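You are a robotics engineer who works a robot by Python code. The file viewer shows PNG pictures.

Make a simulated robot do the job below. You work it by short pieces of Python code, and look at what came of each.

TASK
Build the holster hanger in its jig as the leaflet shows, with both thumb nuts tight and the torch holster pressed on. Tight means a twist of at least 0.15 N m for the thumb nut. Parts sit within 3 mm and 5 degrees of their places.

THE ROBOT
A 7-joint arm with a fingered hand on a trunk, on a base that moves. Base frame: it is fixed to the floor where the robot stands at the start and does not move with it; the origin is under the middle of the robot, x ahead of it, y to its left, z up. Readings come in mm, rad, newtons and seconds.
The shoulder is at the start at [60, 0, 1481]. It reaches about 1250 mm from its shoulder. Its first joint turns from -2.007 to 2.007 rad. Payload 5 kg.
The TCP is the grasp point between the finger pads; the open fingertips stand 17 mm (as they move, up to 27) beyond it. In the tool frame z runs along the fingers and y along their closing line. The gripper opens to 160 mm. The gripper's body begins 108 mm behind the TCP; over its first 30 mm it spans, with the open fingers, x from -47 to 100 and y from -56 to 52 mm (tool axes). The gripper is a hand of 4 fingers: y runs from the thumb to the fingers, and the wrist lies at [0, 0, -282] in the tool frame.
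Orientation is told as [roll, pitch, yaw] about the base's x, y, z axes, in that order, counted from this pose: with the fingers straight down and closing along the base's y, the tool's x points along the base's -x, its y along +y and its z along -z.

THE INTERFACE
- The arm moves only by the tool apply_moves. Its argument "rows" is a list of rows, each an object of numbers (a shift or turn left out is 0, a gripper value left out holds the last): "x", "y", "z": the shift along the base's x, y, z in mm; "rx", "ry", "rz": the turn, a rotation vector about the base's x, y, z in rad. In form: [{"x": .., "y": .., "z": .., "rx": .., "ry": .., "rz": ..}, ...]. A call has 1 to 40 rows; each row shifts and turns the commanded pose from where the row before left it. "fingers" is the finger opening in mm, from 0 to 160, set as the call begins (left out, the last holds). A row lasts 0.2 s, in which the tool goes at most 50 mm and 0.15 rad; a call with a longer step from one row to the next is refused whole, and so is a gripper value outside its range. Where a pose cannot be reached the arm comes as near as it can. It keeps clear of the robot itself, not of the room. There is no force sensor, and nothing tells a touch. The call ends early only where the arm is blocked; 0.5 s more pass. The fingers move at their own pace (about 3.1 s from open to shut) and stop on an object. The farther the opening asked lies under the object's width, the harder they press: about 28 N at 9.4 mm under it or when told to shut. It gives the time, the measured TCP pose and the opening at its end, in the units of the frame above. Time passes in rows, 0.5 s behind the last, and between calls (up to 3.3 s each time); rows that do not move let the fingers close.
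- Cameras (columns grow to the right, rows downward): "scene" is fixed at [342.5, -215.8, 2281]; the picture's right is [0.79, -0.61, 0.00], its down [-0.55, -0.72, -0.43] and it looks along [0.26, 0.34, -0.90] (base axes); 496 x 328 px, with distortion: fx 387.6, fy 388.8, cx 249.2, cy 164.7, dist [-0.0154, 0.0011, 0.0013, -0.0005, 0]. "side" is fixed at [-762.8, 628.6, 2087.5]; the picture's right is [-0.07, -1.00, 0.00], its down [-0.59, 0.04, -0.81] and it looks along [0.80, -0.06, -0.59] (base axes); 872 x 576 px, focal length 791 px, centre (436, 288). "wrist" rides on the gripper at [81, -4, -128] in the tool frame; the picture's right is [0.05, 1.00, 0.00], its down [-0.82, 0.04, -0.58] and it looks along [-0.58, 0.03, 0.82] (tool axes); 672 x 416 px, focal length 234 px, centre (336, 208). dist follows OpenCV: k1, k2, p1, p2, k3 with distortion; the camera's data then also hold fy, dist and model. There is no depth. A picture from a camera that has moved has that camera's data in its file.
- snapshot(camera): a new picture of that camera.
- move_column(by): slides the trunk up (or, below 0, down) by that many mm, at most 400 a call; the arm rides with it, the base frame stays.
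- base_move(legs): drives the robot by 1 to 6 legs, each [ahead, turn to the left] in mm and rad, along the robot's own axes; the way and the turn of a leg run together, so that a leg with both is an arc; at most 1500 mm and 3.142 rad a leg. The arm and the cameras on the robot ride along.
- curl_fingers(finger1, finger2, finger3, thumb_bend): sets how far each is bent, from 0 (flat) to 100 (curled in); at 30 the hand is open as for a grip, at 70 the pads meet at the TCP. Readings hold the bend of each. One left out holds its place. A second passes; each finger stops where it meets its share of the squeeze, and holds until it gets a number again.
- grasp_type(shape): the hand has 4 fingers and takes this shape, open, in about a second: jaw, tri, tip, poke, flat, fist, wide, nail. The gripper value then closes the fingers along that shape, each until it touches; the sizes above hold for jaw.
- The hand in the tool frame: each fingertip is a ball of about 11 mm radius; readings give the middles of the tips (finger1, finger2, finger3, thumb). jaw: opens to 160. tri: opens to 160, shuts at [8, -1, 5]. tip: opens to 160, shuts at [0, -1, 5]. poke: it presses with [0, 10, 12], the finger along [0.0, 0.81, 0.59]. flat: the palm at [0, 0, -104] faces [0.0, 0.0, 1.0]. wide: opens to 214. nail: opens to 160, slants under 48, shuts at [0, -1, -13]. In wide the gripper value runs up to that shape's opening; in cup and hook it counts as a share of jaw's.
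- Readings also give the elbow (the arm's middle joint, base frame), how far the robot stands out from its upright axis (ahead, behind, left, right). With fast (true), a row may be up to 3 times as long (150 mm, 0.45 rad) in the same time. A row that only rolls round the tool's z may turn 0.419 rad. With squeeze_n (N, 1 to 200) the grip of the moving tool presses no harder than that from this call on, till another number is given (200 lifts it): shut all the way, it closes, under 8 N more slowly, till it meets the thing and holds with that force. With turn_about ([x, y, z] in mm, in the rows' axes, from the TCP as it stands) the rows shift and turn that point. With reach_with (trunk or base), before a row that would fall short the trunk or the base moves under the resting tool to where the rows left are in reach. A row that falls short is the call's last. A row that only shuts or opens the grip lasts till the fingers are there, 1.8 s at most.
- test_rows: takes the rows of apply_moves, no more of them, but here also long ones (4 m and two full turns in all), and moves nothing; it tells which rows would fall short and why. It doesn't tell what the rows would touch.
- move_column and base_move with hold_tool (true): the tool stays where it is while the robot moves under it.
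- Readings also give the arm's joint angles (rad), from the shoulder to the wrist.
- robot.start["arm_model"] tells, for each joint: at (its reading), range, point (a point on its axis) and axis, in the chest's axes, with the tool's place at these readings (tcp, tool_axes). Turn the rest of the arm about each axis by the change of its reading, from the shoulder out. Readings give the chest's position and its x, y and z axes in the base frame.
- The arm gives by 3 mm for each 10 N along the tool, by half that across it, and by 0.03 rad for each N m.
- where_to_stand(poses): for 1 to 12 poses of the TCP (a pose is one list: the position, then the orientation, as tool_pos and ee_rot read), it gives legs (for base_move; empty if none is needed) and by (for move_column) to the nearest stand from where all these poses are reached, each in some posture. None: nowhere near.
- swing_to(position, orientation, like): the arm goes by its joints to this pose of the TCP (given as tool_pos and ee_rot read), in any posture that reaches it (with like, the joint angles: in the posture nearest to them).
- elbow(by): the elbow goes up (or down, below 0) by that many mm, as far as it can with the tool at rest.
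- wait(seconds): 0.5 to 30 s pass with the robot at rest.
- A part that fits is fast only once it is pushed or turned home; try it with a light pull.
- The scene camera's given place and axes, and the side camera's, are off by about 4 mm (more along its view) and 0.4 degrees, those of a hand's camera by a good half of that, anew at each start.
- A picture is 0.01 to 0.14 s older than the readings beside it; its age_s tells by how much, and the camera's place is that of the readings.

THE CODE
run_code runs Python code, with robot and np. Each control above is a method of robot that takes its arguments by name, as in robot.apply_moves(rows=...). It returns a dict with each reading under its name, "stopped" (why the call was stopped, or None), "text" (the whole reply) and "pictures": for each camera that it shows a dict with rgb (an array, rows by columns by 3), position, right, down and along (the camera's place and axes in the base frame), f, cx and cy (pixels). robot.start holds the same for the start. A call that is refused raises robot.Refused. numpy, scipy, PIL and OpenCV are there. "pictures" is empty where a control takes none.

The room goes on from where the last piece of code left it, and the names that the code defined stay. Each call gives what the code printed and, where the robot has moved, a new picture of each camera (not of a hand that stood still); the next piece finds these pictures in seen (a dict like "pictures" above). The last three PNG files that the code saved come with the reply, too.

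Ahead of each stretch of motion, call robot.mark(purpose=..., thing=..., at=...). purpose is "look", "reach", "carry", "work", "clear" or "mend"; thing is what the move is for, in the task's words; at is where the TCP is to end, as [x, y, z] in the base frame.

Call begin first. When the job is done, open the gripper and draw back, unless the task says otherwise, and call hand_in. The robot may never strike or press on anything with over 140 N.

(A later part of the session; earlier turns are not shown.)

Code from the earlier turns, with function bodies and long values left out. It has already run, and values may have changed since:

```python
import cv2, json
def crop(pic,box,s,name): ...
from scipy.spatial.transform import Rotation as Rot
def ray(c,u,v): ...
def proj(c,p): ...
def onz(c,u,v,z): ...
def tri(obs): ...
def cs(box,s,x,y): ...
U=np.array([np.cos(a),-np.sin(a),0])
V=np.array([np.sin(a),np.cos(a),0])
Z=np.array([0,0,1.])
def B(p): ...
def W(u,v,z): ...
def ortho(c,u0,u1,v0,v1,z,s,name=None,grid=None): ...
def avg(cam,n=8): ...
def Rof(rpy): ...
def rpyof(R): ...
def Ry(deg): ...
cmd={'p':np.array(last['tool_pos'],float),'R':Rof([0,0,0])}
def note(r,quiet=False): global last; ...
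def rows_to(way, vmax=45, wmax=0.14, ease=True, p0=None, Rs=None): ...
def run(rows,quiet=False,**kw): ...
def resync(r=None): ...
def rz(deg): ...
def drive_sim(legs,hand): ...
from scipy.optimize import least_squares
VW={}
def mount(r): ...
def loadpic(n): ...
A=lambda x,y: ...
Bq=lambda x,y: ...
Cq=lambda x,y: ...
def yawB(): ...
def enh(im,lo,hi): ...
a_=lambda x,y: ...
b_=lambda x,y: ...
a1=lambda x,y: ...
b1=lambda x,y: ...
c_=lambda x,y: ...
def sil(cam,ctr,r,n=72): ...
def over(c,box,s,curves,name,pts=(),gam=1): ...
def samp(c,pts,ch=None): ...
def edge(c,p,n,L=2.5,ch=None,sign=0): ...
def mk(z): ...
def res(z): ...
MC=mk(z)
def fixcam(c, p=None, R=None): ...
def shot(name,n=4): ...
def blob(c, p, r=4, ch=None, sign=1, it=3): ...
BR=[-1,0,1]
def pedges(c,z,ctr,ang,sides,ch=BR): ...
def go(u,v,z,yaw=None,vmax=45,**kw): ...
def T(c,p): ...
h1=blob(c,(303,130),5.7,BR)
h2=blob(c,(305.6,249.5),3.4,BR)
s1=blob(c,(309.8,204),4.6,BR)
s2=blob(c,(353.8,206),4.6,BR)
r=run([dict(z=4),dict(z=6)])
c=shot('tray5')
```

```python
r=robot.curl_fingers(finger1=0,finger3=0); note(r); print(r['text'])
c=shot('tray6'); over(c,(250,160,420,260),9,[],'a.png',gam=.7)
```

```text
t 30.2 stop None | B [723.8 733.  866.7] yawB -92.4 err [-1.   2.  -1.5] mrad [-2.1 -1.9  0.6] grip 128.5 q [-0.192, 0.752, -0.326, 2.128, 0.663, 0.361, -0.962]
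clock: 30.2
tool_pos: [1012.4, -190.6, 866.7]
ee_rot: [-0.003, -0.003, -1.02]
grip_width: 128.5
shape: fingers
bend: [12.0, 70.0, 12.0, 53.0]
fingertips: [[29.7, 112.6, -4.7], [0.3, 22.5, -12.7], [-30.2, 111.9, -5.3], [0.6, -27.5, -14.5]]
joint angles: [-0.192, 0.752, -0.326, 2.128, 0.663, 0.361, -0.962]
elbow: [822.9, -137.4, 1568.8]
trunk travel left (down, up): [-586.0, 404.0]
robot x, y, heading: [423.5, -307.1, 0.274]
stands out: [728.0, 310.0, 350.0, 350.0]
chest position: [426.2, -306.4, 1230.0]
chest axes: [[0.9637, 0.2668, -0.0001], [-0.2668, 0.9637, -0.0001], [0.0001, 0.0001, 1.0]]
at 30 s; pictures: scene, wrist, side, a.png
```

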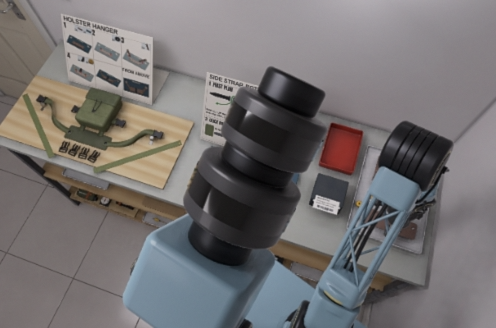

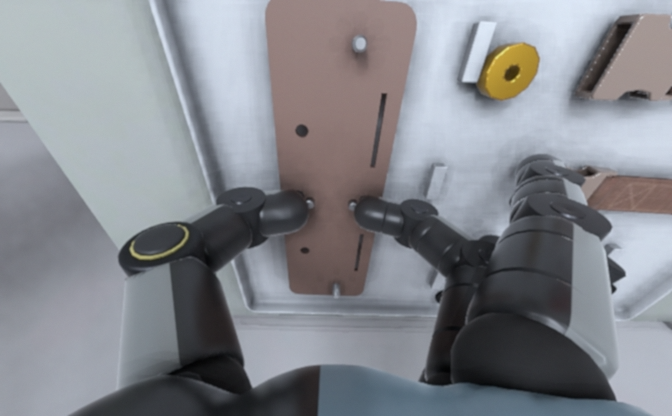

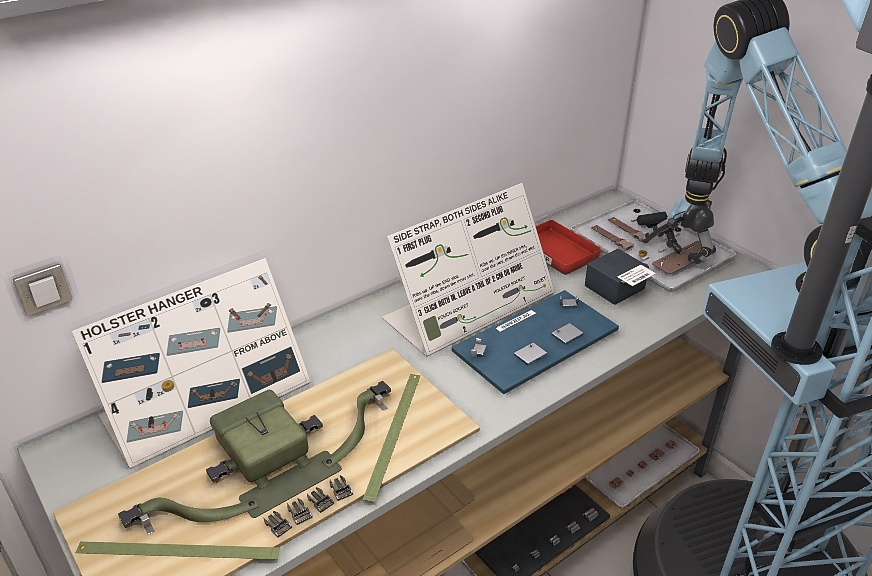

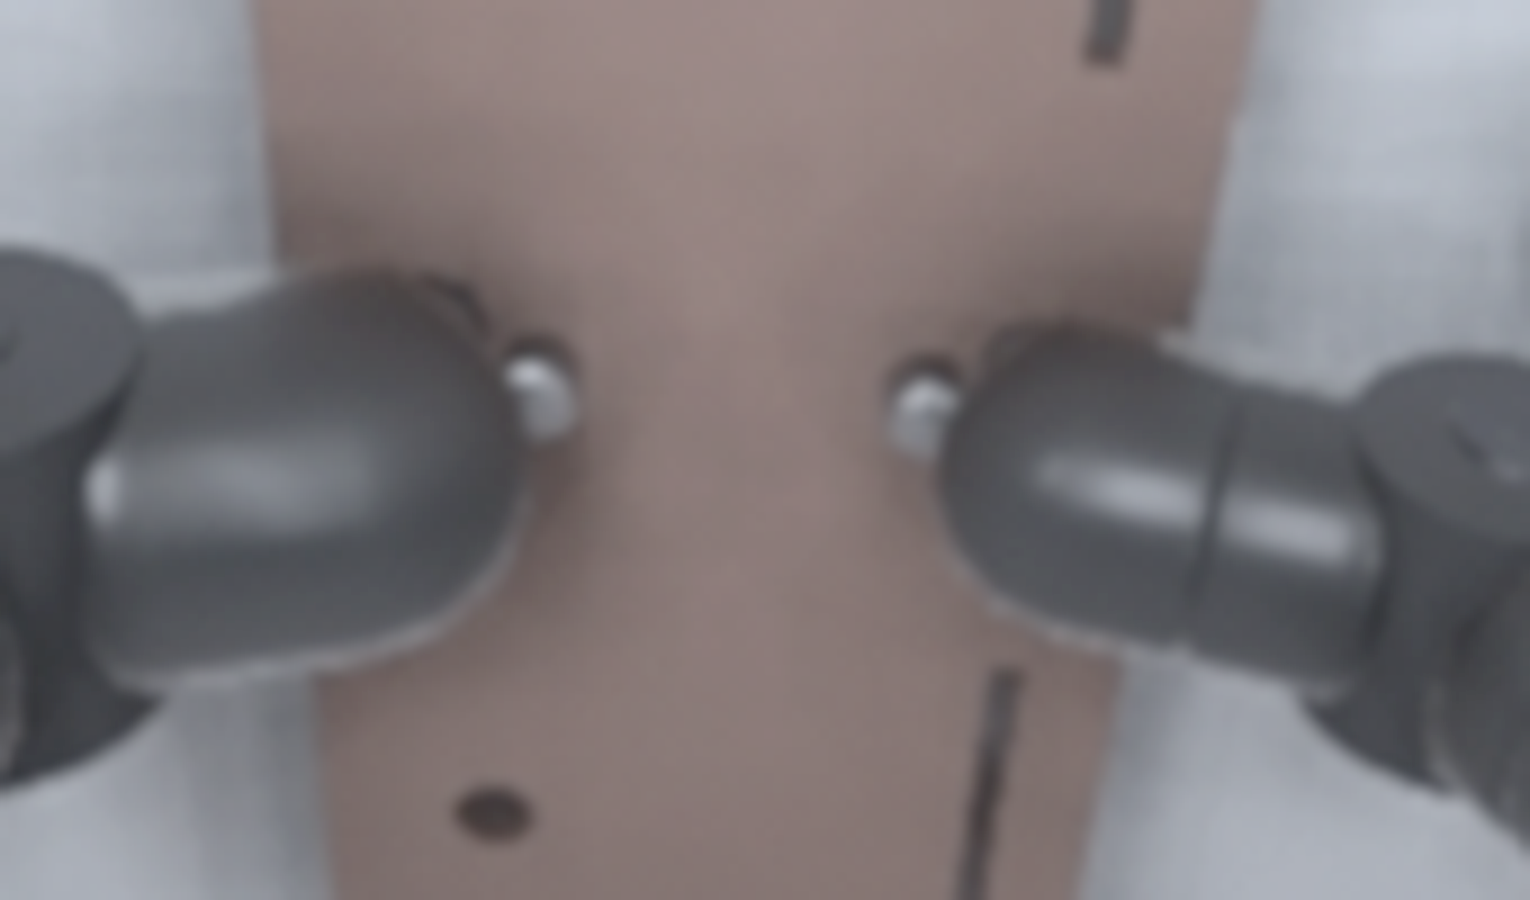

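```python
def spline_rows(way,vmax=40,wmax=0.13,vmin=6,acc=10,rad=30):
    # way: list of (p, cumulative yaw turn in deg); corners rounded, speed ramped at both ends
    P=[np.r_[cmd['p'],0.]]+[np.r_[np.array(p,float),np.radians(a)*vmax/wmax] for p,a in way]
    pts=[P[0]]
    for i in range(1,len(P)-1):
        a,b,c_=P[i-1],P[i],P[i+1]; la,lc=np.linalg.norm(b-a),np.linalg.norm(c_-b); ra=min(rad*2,la*.5); rc=min(rad*2,lc*.5)
        p0=b+(a-b)*ra/la; p2=b+(c_-b)*rc/lc
        pts+=[(1-t)**2*p0+2*t*(1-t)*b+t*t*p2 for t in np.linspace(0,1,12)]
    pts.append(P[-1]); pts=np.array(pts); d=np.diff(pts,axis=0)
    s=np.r_[0,np.cumsum(np.maximum(np.linalg.norm(d[:,:3],axis=1),np.abs(d[:,3])))]
    for n in range(1,200):
        i=np.arange(n); v=np.minimum(vmax,np.minimum(vmin+acc*i,vmin+acc*(n-1-i)))
        if v.sum()>=s[-1]: break
    ss=np.r_[0,np.cumsum(v)]*s[-1]/v.sum()
    q=np.stack([np.interp(ss,s,pts[:,k]) for k in range(4)],1); dq=np.diff(q,axis=0)
    return [dict(x=float(a[0]),y=float(a[1]),z=float(a[2]),rz=float(a[3]*wmax/vmax)) for a in dq]
tot=89.2-yawB()
rows=spline_rows([(W(722,728,975),4),(W(420,680,985),tot*.62),(W(195,660,960),tot*.97),(W(175,660,905),tot)],vmax=34,wmax=0.12,vmin=8,acc=8)
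print(len(rows)); print(robot.test_rows(rows=rows[:40])['text'])
r=run(rows); print(r['fingertips'],r['bend']); c=shot('jig1')
```

```text
33
every row is in reach
fingertips at the last pose, as now bent (base frame): [[567.0, 137.0, 910.0], [627.0, 212.0, 916.0], [534.0, 187.0, 910.0], [669.0, 239.0, 918.0]]
t 37.5 stop None | B [174.2 659.7 903. ] yawB 89.4 err [-0.8 -0.3 -2. ] mrad [-3.   4.   3.2] grip 130.4 q [-0.824, 0.665, 0.204, 2.133, -0.34, 0.374, -2.149]
[[30.1, 113.9, -6.5], [0.3, 22.5, -12.7], [-30.2, 114.0, -6.0], [0.6, -27.5, -14.5]] [11.0, 70.0, 10.0, 53.0]
at 37 s; pictures: scene, wrist, side
```

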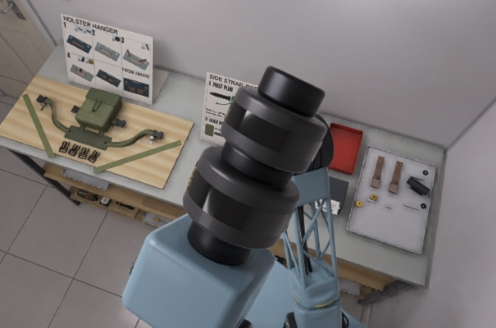

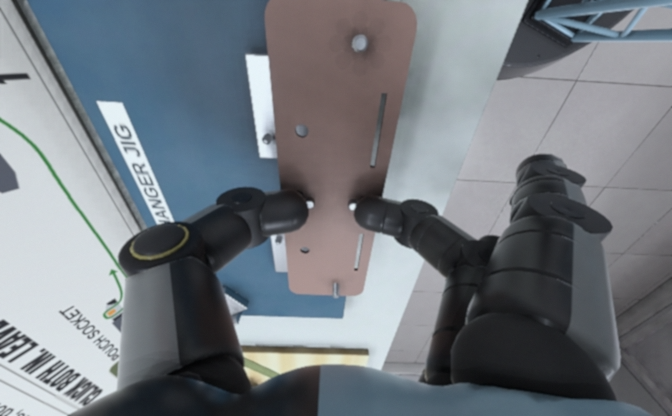

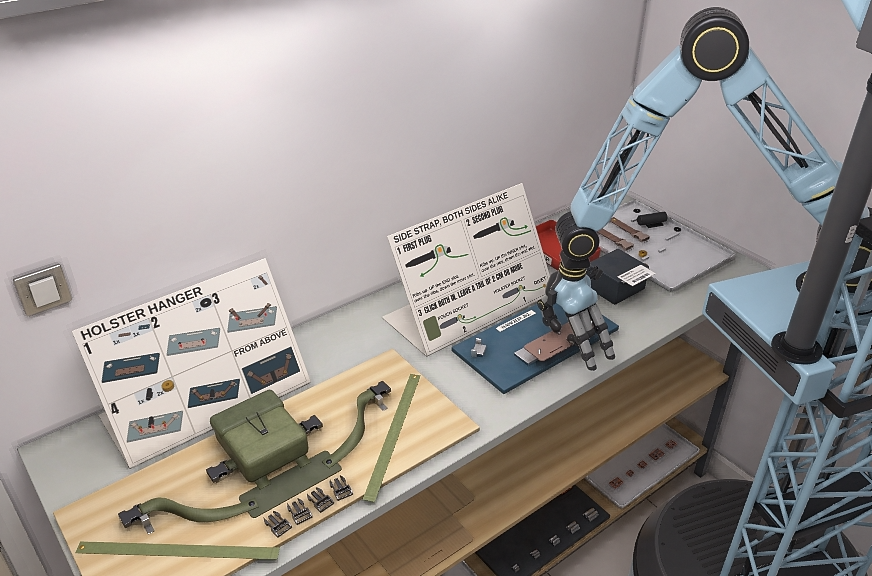

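```python
crop(c,(230,40,340,170),10,'a.png'); crop(c,(250,220,380,330),10,'b.png')
ortho(c,-60,380,600,880,875,3.5,'c.png',20);
```

```text
at 37 s; pictures: a.png, b.png, c.png
```

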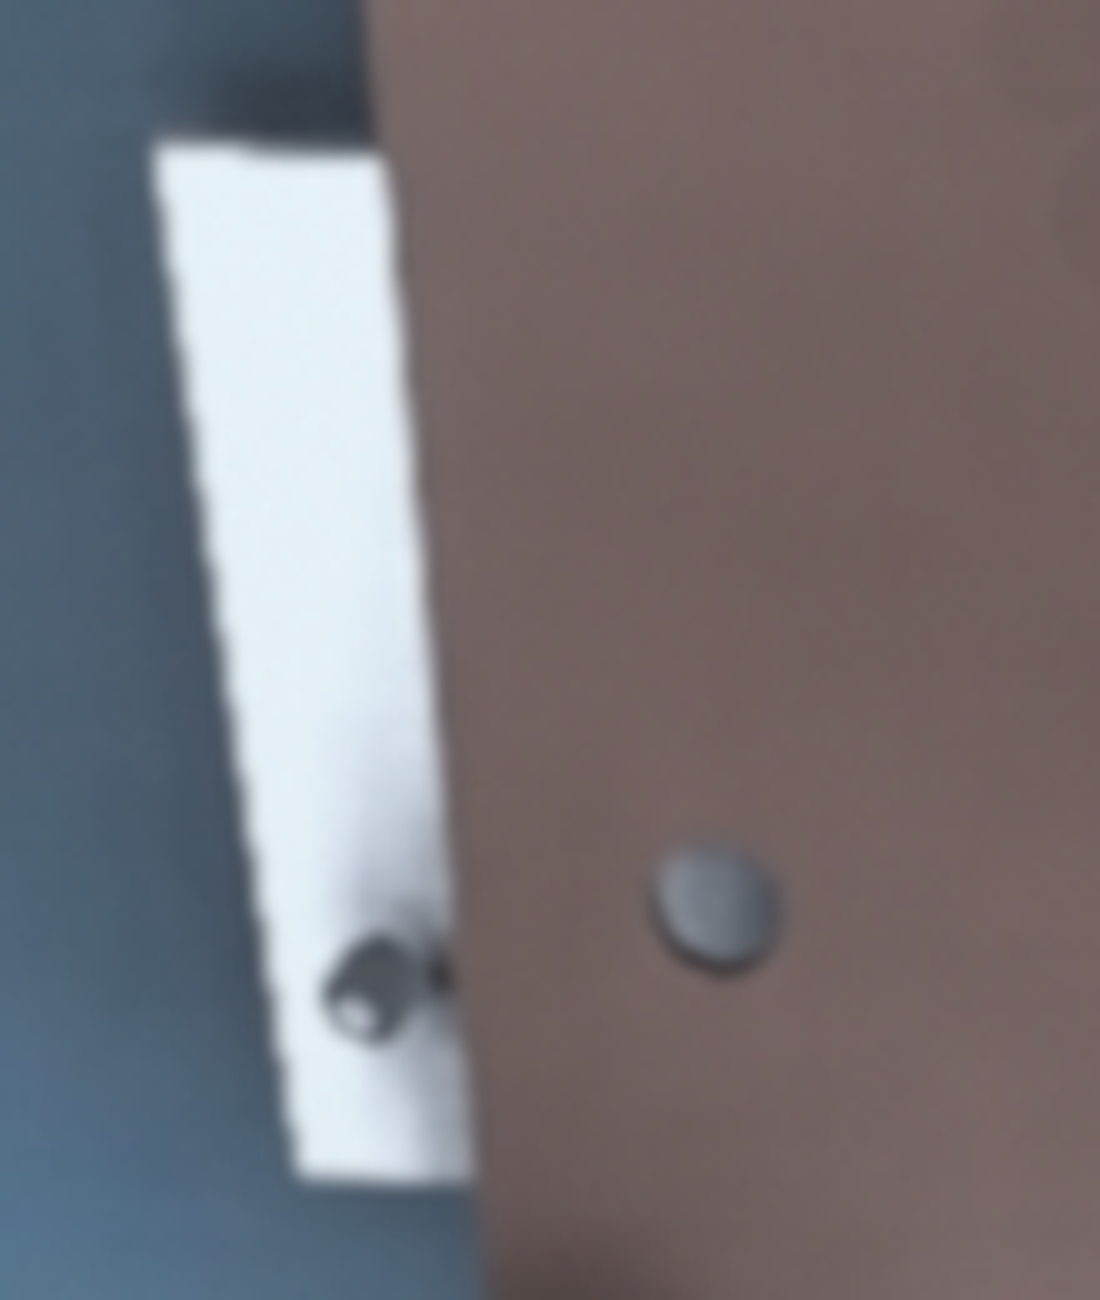

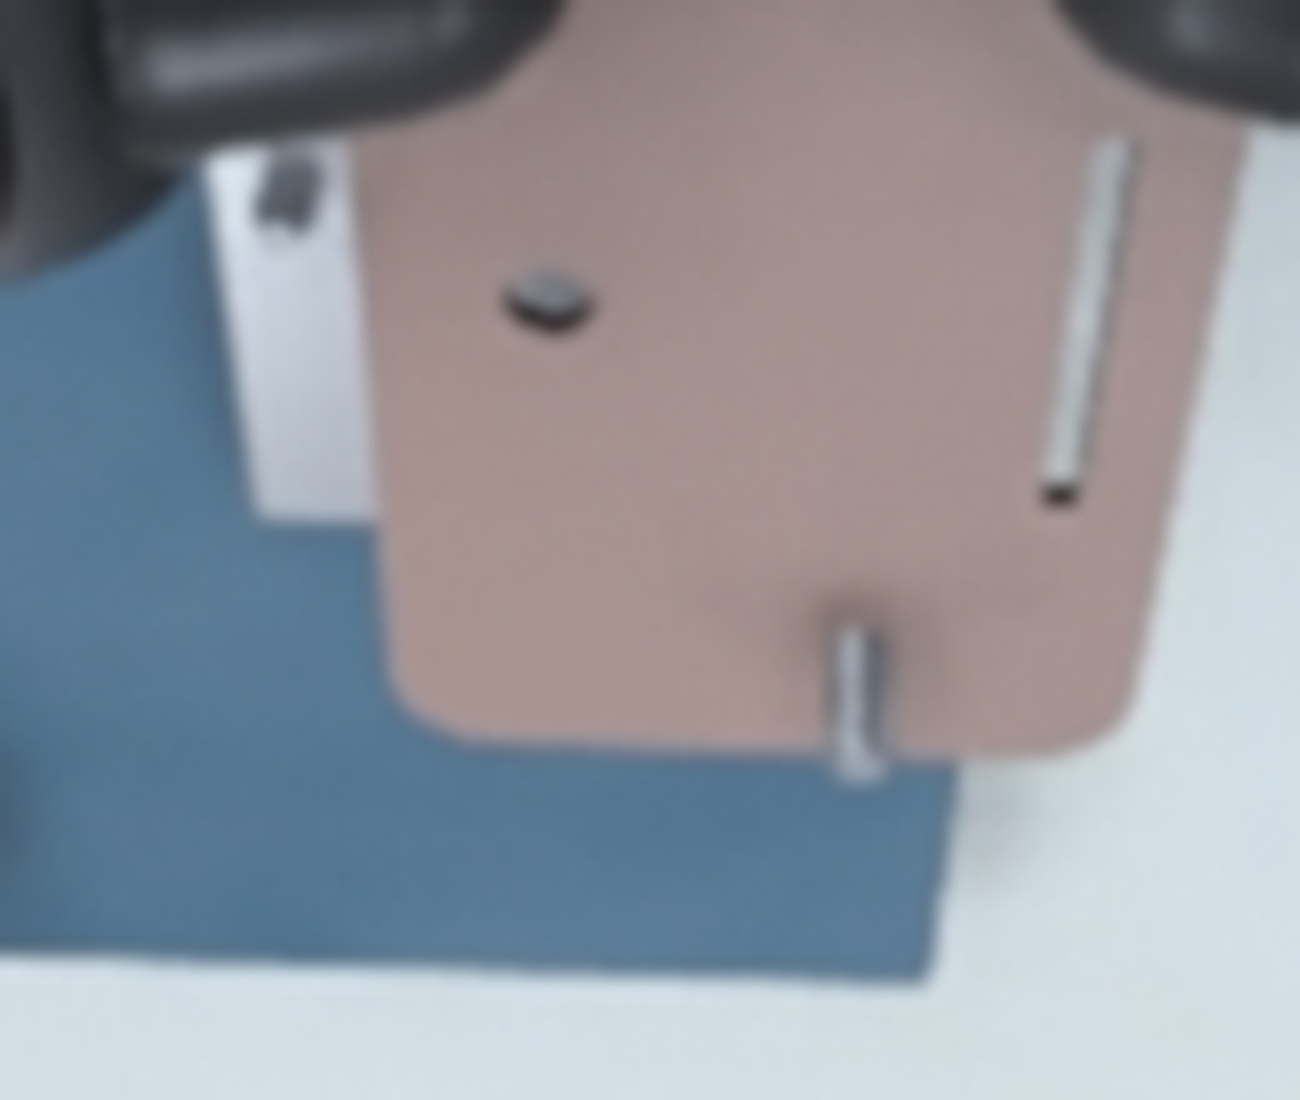

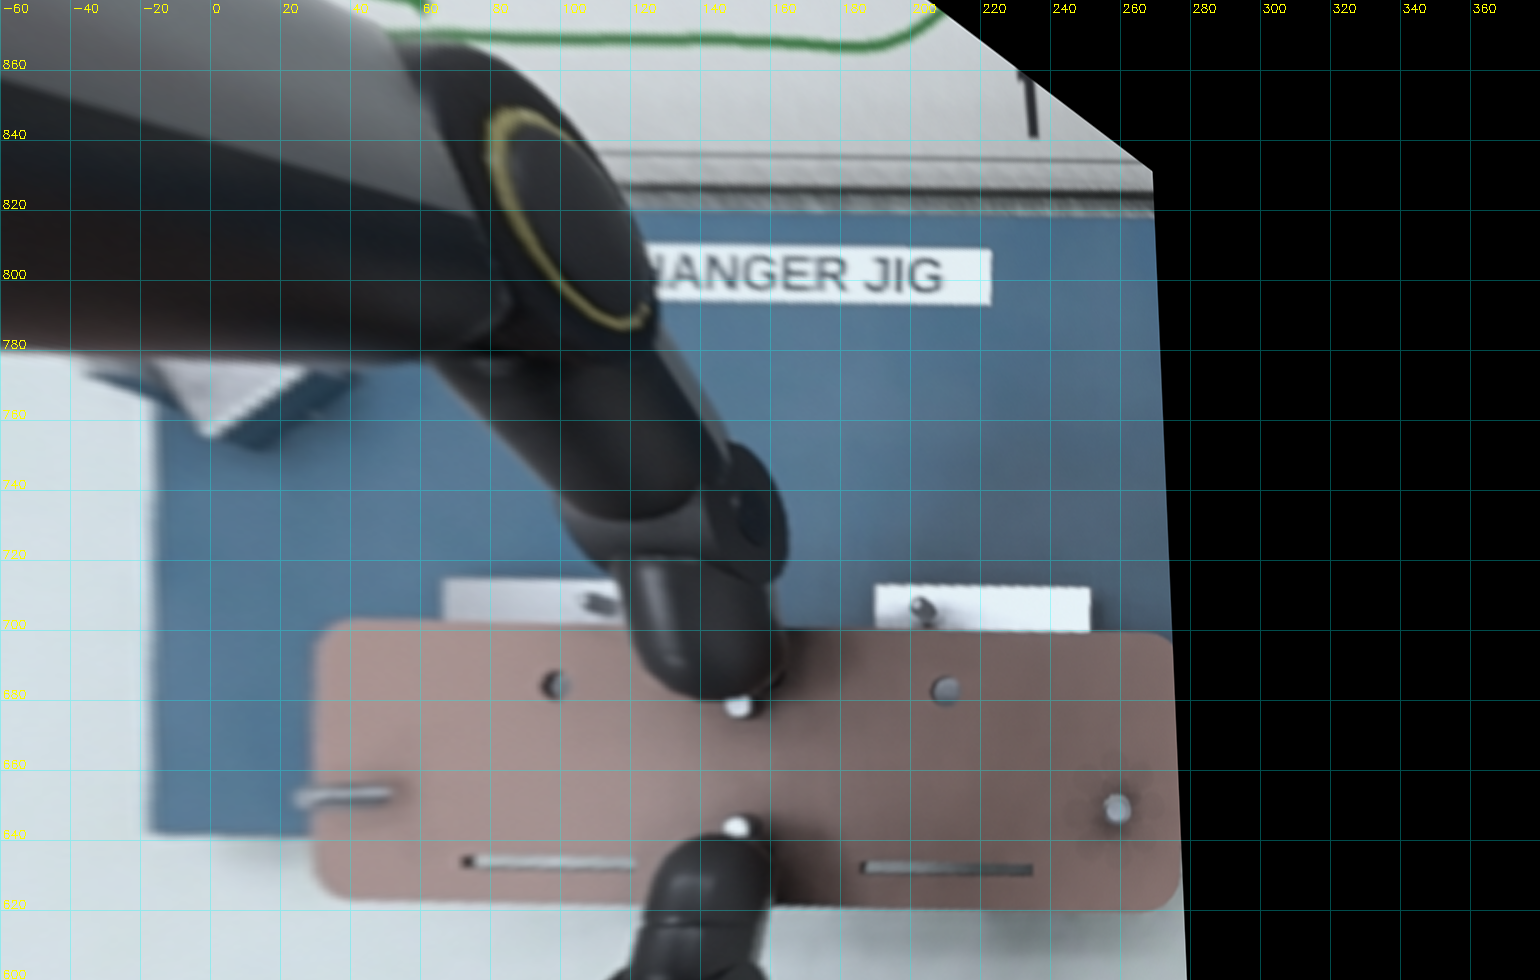

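```python
def seg_pts(c,A,Bp,ts,out,ch=None,sign=0,L=3):
    A=np.array(A,float);Bp=np.array(Bp,float);res=[]
    for t in ts:
        q=A+(Bp-A)*t; a,b,o=proj(c,[q,q+(Bp-A)*.01,q+out]); d=b-a; n=np.array([-d[1],d[0]]); n*=np.sign(n@(o-a))
        if not(3<a[0]<c['rgb'].shape[1]-3 and 2<a[1]<c['rgb'].shape[0]-3): continue
        res.append(edge(c,a,n,L=L,ch=ch,sign=sign)[0])
    return np.array(res)
def line_res(c,A,Bp,pts):
    a,b=proj(c,[A,Bp]); d=(b-a)/np.linalg.norm(b-a); return (pts-a)@np.array([-d[1],d[0]])
def pose(z): return Rot.from_euler('xyz',z[3:6]).as_matrix(),W(*z[:3])
RB=np.stack([U,V,Z],1)
def X(z,p): # object frame (u,v,z axes) -> base
    return W(*z[:3])+np.array(p,float)@(RB@Rot.from_euler('xyz',z[3:6]).as_matrix()).T
# plate in the hand
zp=np.array([175-.35,660+.85,904,0,0,np.radians(-.8)])
segs=[((-90,32,0),(90,32,0),(0,1,0),[.0,.05,.1,.15,.2,.58,.65,.7,.75,.8,.85,.9,.95,1]),((-90,-32,0),(90,-32,0),(0,-1,0),[0,.05,.1,.15,.2,.25,.6,.65,.7,.75,.8,.85,.9,.95,1]),((-100,-20,0),(-100,22,0),(-1,0,0),[.55,.65,.75,.85,.95])]
for it in range(2):
    M=[seg_pts(c,X(zp,a),X(zp,b),ts,X(zp,o)-X(zp,(0,0,0)),ch=BR,sign=1,L=4-it*1.5) for a,b,o,ts in segs]
    hR=blob(c,(301.7,131),6.3,BR)[0]; hL=np.array(cs((250,220),10,548,303)); stR=blob(c,(359.4,43),7,BR)[0]
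    def res(z):
        out=[line_res(c,X(z,a),X(z,b),m)/.2 for (a,b,o,ts),m in zip(segs,M)]
        out+=[(proj(c,X(z,(45,z[6],0)))[0]-hR)/.25,(proj(c,X(z,(-45,z[6],0)))[0]-hL)/.3,[(z[6]-18)/1]]
        return np.concatenate(out)
    f=least_squares(res,np.r_[zp[:6],18]); zp=f.x
print('plate',zp[:3],np.degrees(zp[3:6]).round(2)*10,zp[6],f.cost,len(f.fun),'tool',T(c,X(zp,(0,0,0))),hR,stR); print(f.fun)
print('holes',B(X(zp,(45,zp[6],0))),B(X(zp,(-45,zp[6],0))))
pR=cs((230,40),10,356,1012); pL=cs((250,220),10,281,236)
for z in (878,879,880,881,882):
    a,b=B(onz(c,*pR,z)),B(onz(c,*pL,z)); print(z,a,b,round(np.linalg.norm(a-b),2),np.degrees(np.arctan2(a[1]-b[1],a[0]-b[0])).round(2))
for z in (875,876,877):
    print(z,[B(onz(c,*p,z))[:2] for p in (cs((230,40),10,150,140),cs((230,40),10,297,1180),cs((250,220),10,256,521),cs((250,220),10,203,160))],'base',B(onz(c,*cs((230,40),10,385,975),z)))
```

```text
plate [174.8 661.5 906.1] [-13.5   1.   -9.6] 17.688717107274012 38.479704904159476 39 tool [-0.2 -1.5 -1.1] [301.9 130.5] [359.7  42.9]
[-1.6 -2.1 -1.3  0.7  0.3  0.8 -1.2  0.5  2.1  1.5  2.5  3.5 -4.2 -3.  -0.2  1.6  0.3  0.7  0.2  0.9 -2.4 -0.3 -0.3 -0.4 -0.1  0.7  0.4  0.5 -0.
  0.9 -0.1 -0.1  0.4 -0.5 -0.1 -0.6  0.   0.8 -0.3]
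holes [220.1 678.4 905.6] [130.1 679.9 905.8]
878 [203.2 706.6 878. ] [109.2 707.6 878. ] 94.05 -0.66
879 [203.6 706.3 879. ] [110.2 707.3 879. ] 93.43 -0.66
880 [204. 706. 880.] [111.1 707.  880. ] 92.82 -0.66
881 [204.3 705.7 881. ] [112.1 706.7 881. ] 92.21 -0.66
882 [204.7 705.4 882. ] [113.1 706.4 882. ] 91.59 -0.66
875 [array([251.6, 712.4]), array([189.7, 713.2]), array([ 66.2, 715.1]), array([115.3, 714.6])] base [204.8 705.1 875. ]
876 [array([251.6, 712.1]), array([190.1, 712.9]), array([ 67.4, 714.7]), array([116.2, 714.2])] base [205.1 704.9 876. ]
877 [array([251.7, 711.8]), array([190.6, 712.6]), array([ 68.6, 714.4]), array([117.2, 713.9])] base [205.5 704.6 877. ]
at 37 s; pictures: none, as the robot has not moved
```

```python
p=B(cmd['p'])
r=run(rows_to([(W(p[0]-11,p[1]+21,897),rz(.17)),(W(p[0]-13.7,p[1]+25.9,888.5),rz(0))],vmax=9)); c=shot('jig2')
over(c,(270,100,340,160),16,[],'a.png',gam=.8); over(c,(270,220,340,280),16,[],'b.png',gam=.8)
ortho(c,-60,380,600,880,879,3.5,'c.png',20);
```

```text
t 38.9 stop None | B [161.6 688.3 886.5] yawB 89.3 err [ 0.3  2.4 -2. ] mrad [-3.   4.  -1.8] grip 130.4 q [-0.815, 0.723, 0.206, 2.054, -0.349, 0.396, -2.155]
at 39 s; pictures: scene, wrist, side, a.png, b.png, c.png
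```

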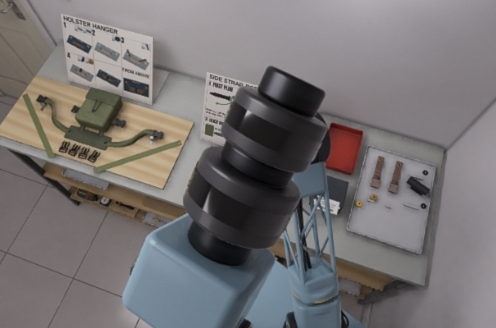

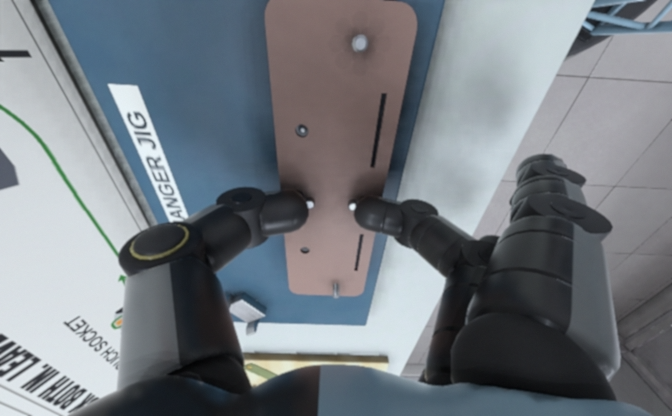

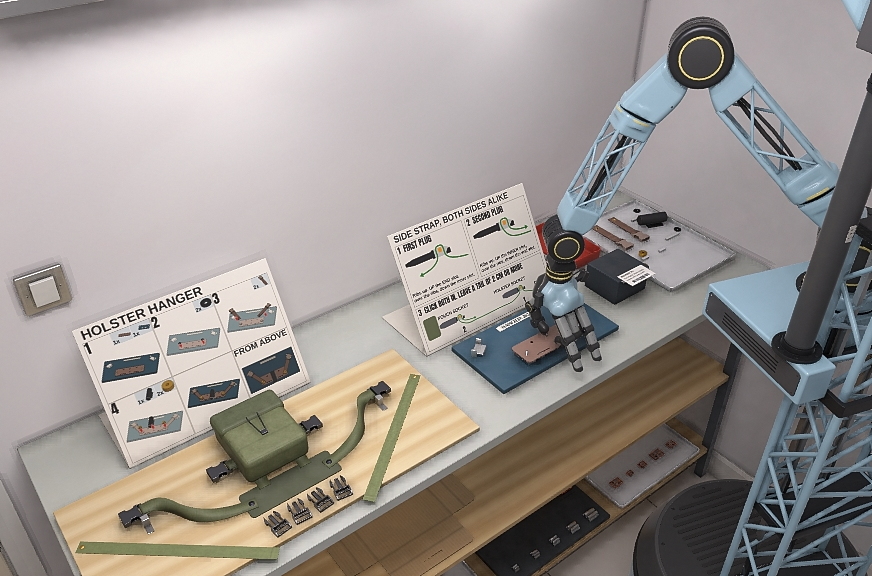

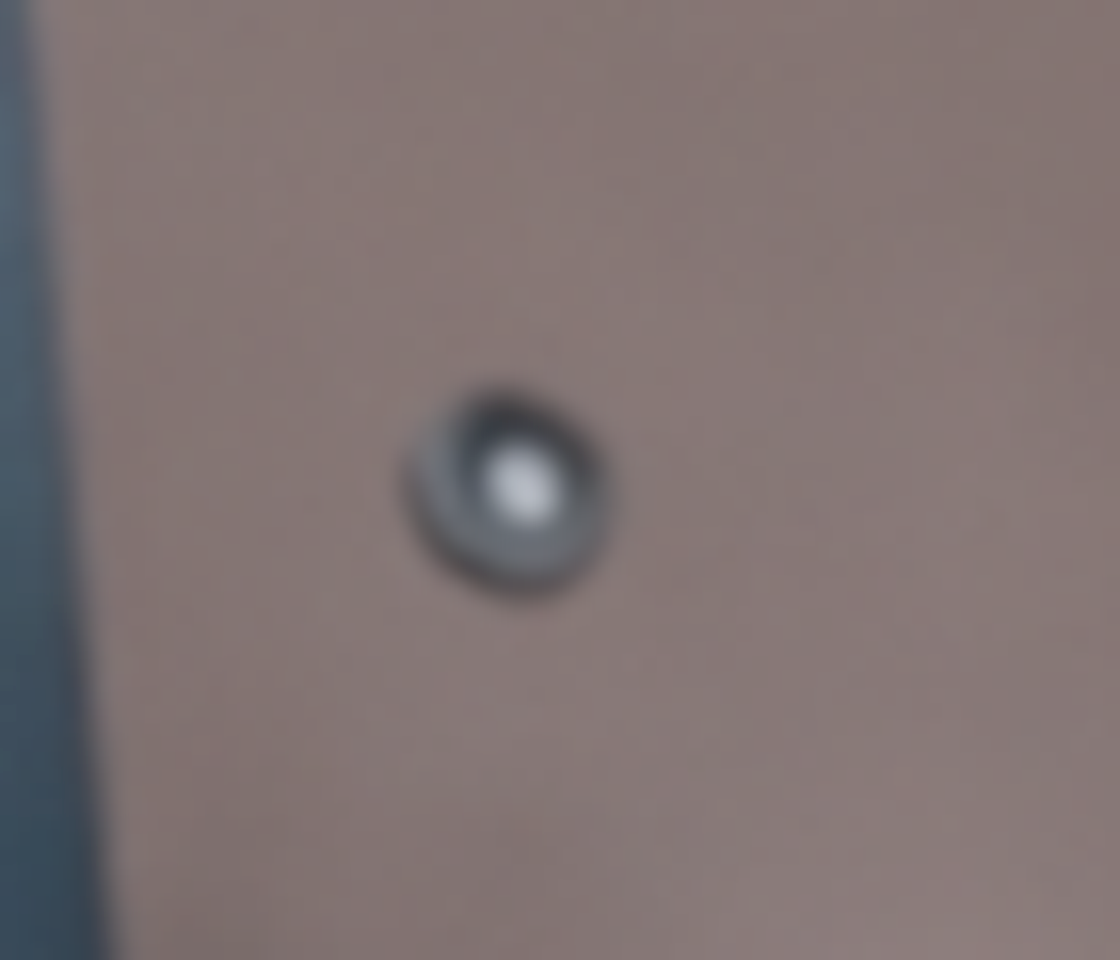

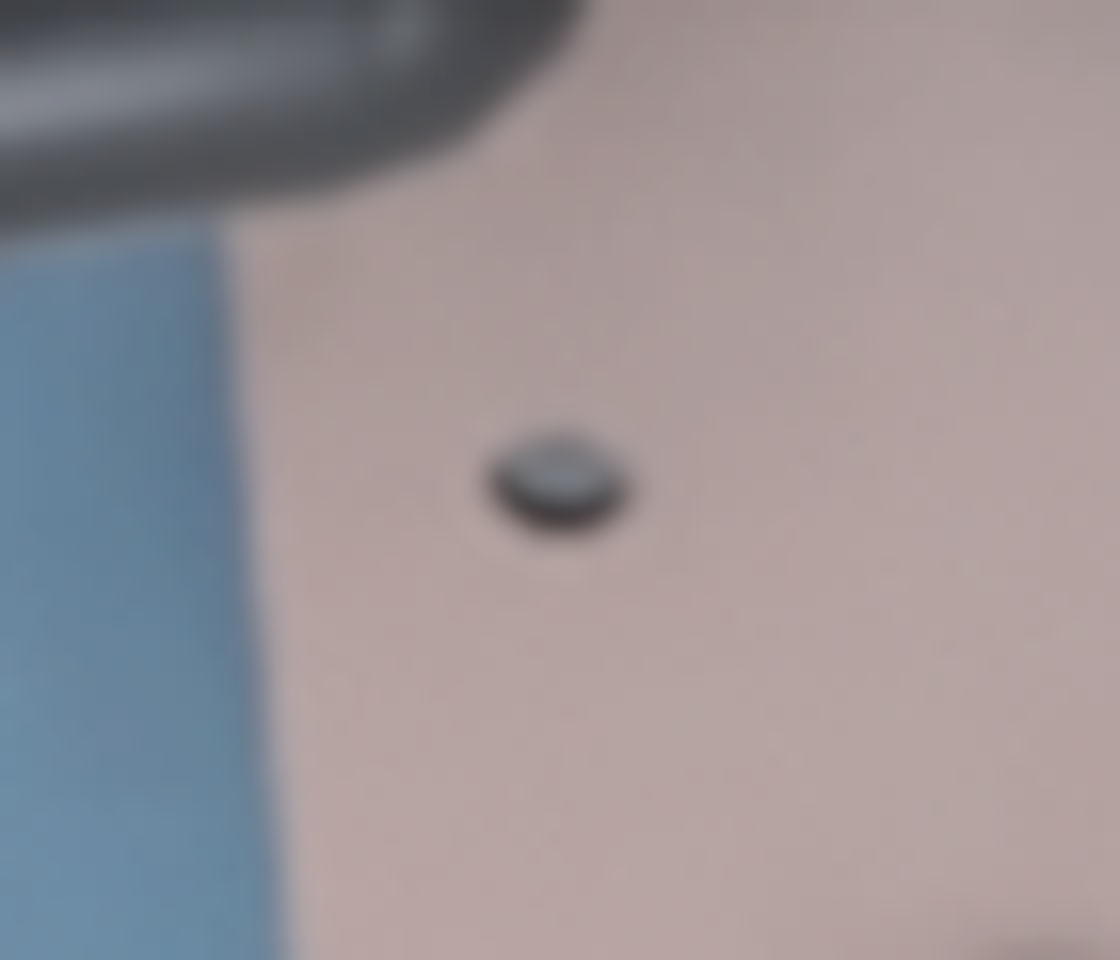

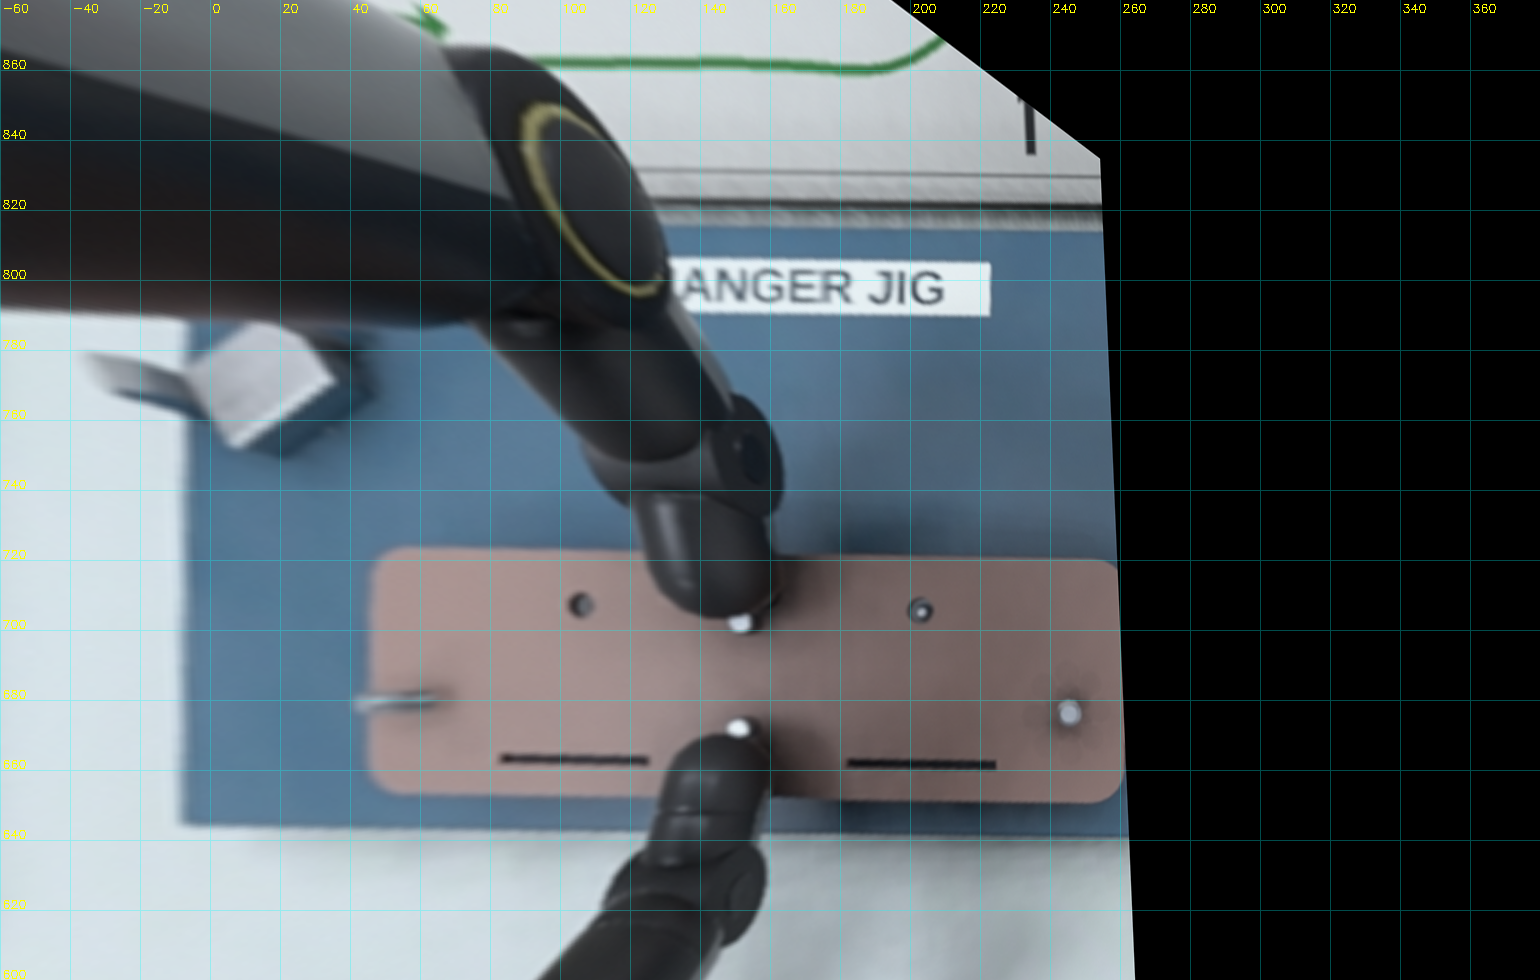

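```python
hp=blob(c,(302.6,130.3),2.4,None,sign=1)[0]; print(hp)
H=onz(c,*hR,889.3); print('hole',B(H))
for z in (881,883,884.3,886): print(z,B(onz(c,*hp,z)))
# label and jig corner seen from the two stops
j1=fixcam(VW['jig1'])
def corner(c,p,w=3):
    g=cv2.cvtColor(c['rgb'],cv2.COLOR_RGB2GRAY).astype(np.float32)
    q=np.array([[[p[0]-.5,p[1]-.5]]],np.float32); cv2.cornerSubPix(g,q,(w,w),(-1,-1),(3,40,.001)); return q[0,0]+.5
for a,b in (((97,100),(108,84)),((122,102),(137,85)),((343,318),(365,324.5))):
    a,b=corner(j1,a),corner(c,b); x,e=tri([(j1,*a),(c,*b)]); print(a,b,B(x),e,[B(onz(j1,*a,z)-onz(c,*b,z))[:2] for z in (864,867,870)])
```

```text
[302.7 130.3]
hole [206.3 704.3 889.3]
881 [203.9 704.9 881. ]
883 [204.5 704.7 883. ]
884.3 [205.  704.5 884.3]
886 [205.5 704.3 886. ]
[ 96.4 101. ] [107.7  84. ] [221.  815.6 867.1] [array([0.9, 0.5]), array([-1. , -0.6])] [array([0.4, 1.1]), array([0.6, 0.8]), array([0.7, 0.6])]
[122.3 102.7] [137.4  85.8] [221.3 797.4 869.4] [array([0.7, 0.5]), array([-0.8, -0.6])] [array([0.2, 1.1]), array([0.4, 0.8]), array([0.6, 0.6])]
[342.6 318.3] [365.3 325.6] [-28.5 641.2 868.3] [array([ 0. , -0.2]), array([-0. ,  0.2])] [array([-0.5,  0.9]), array([-0.8,  0.3]), array([-1.1, -0.3])]
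at 39 s; pictures: none, as the robot has not moved
```

```python
def rel(du=0,dv=0,dz=0,dyaw=0,n=1):
    d=W(du,dv,dz)/n; return [dict(x=float(d[0]),y=float(d[1]),z=float(d[2]),rz=float(np.radians(dyaw)/n)) for i in range(n)]
r=run(rel(-1.0,0.1,-1.5)+rel(0,0,-3.2,n=2)); c=shot('jig3')
over(c,(270,100,340,160),16,[],'a.png',gam=.8); over(c,(270,220,340,280),16,[],'b.png',gam=.8)
```

```text
t 39.8 stop None | B [158.5 687.2 882.8] yawB 89.4 err [-1.8  1.2 -1. ] mrad [-3.   4.   0.2] grip 130.4 q [-0.82, 0.731, 0.202, 2.051, -0.353, 0.389, -2.152]
at 40 s; pictures: scene, wrist, side, a.png, b.png
```

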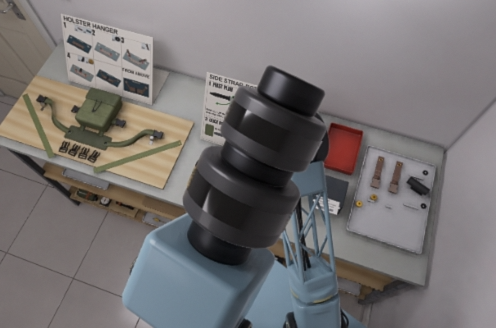

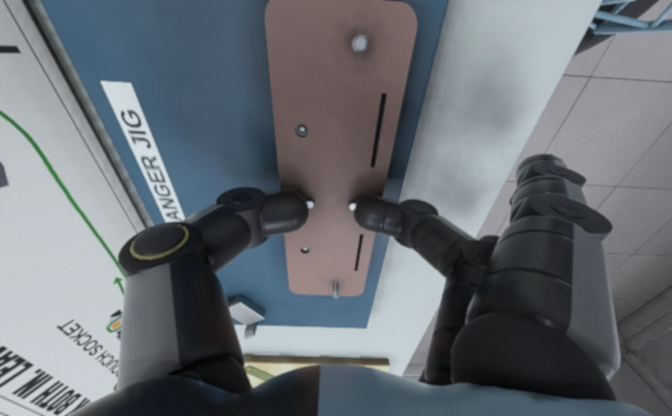

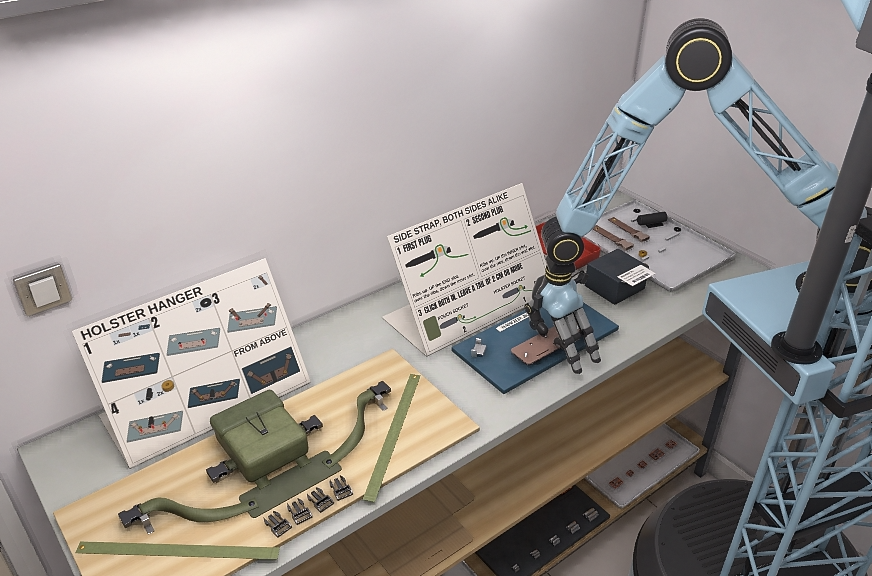

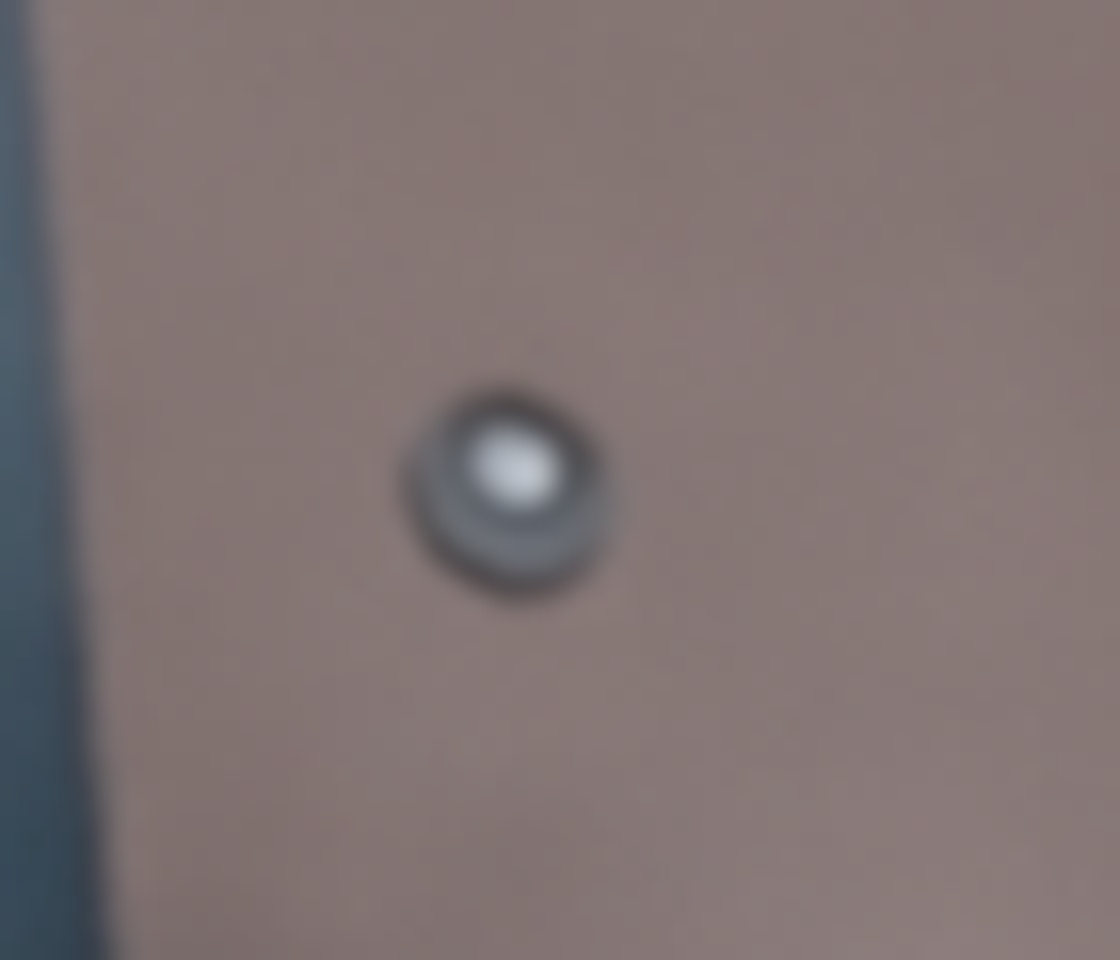

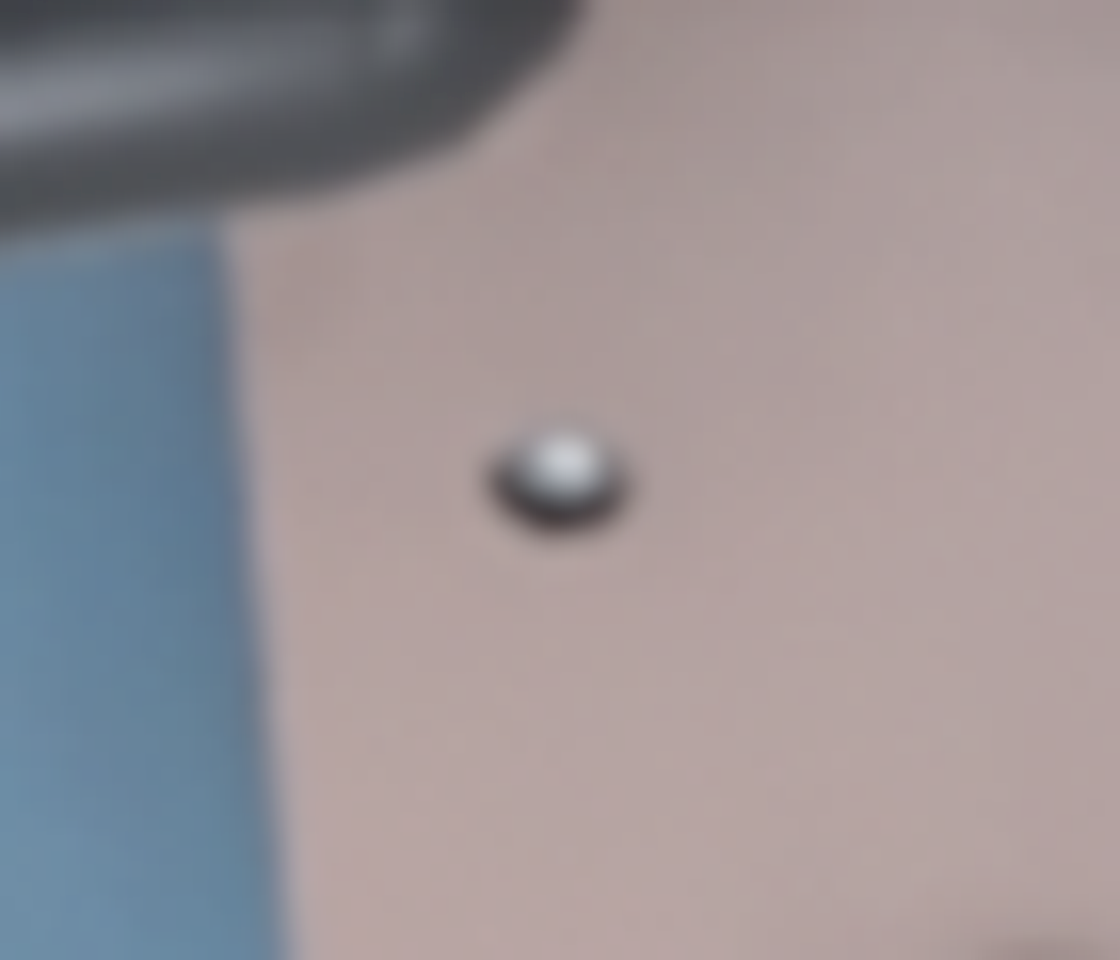

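```python
r=run(rel(0.5,0,-3.0,n=2)); c=shot('jig4')
over(c,(270,100,340,160),12,[],'a.png',gam=.8); over(c,(270,220,340,280),12,[],'b.png',gam=.8)
print(r['fingertips'])
```

```text
t 40.5 stop None | B [159.9 685.7 879.8] yawB 89.4 err [-0.9 -0.3 -1. ] mrad [-1.   4.   0.2] grip 130.4 q [-0.822, 0.735, 0.201, 2.054, -0.356, 0.382, -2.15]
[[30.1, 113.9, -6.5], [0.3, 22.5, -12.7], [-30.2, 114.0, -6.0], [0.6, -27.5, -14.5]]
at 41 s; pictures: scene, wrist, side, a.png, b.png
```

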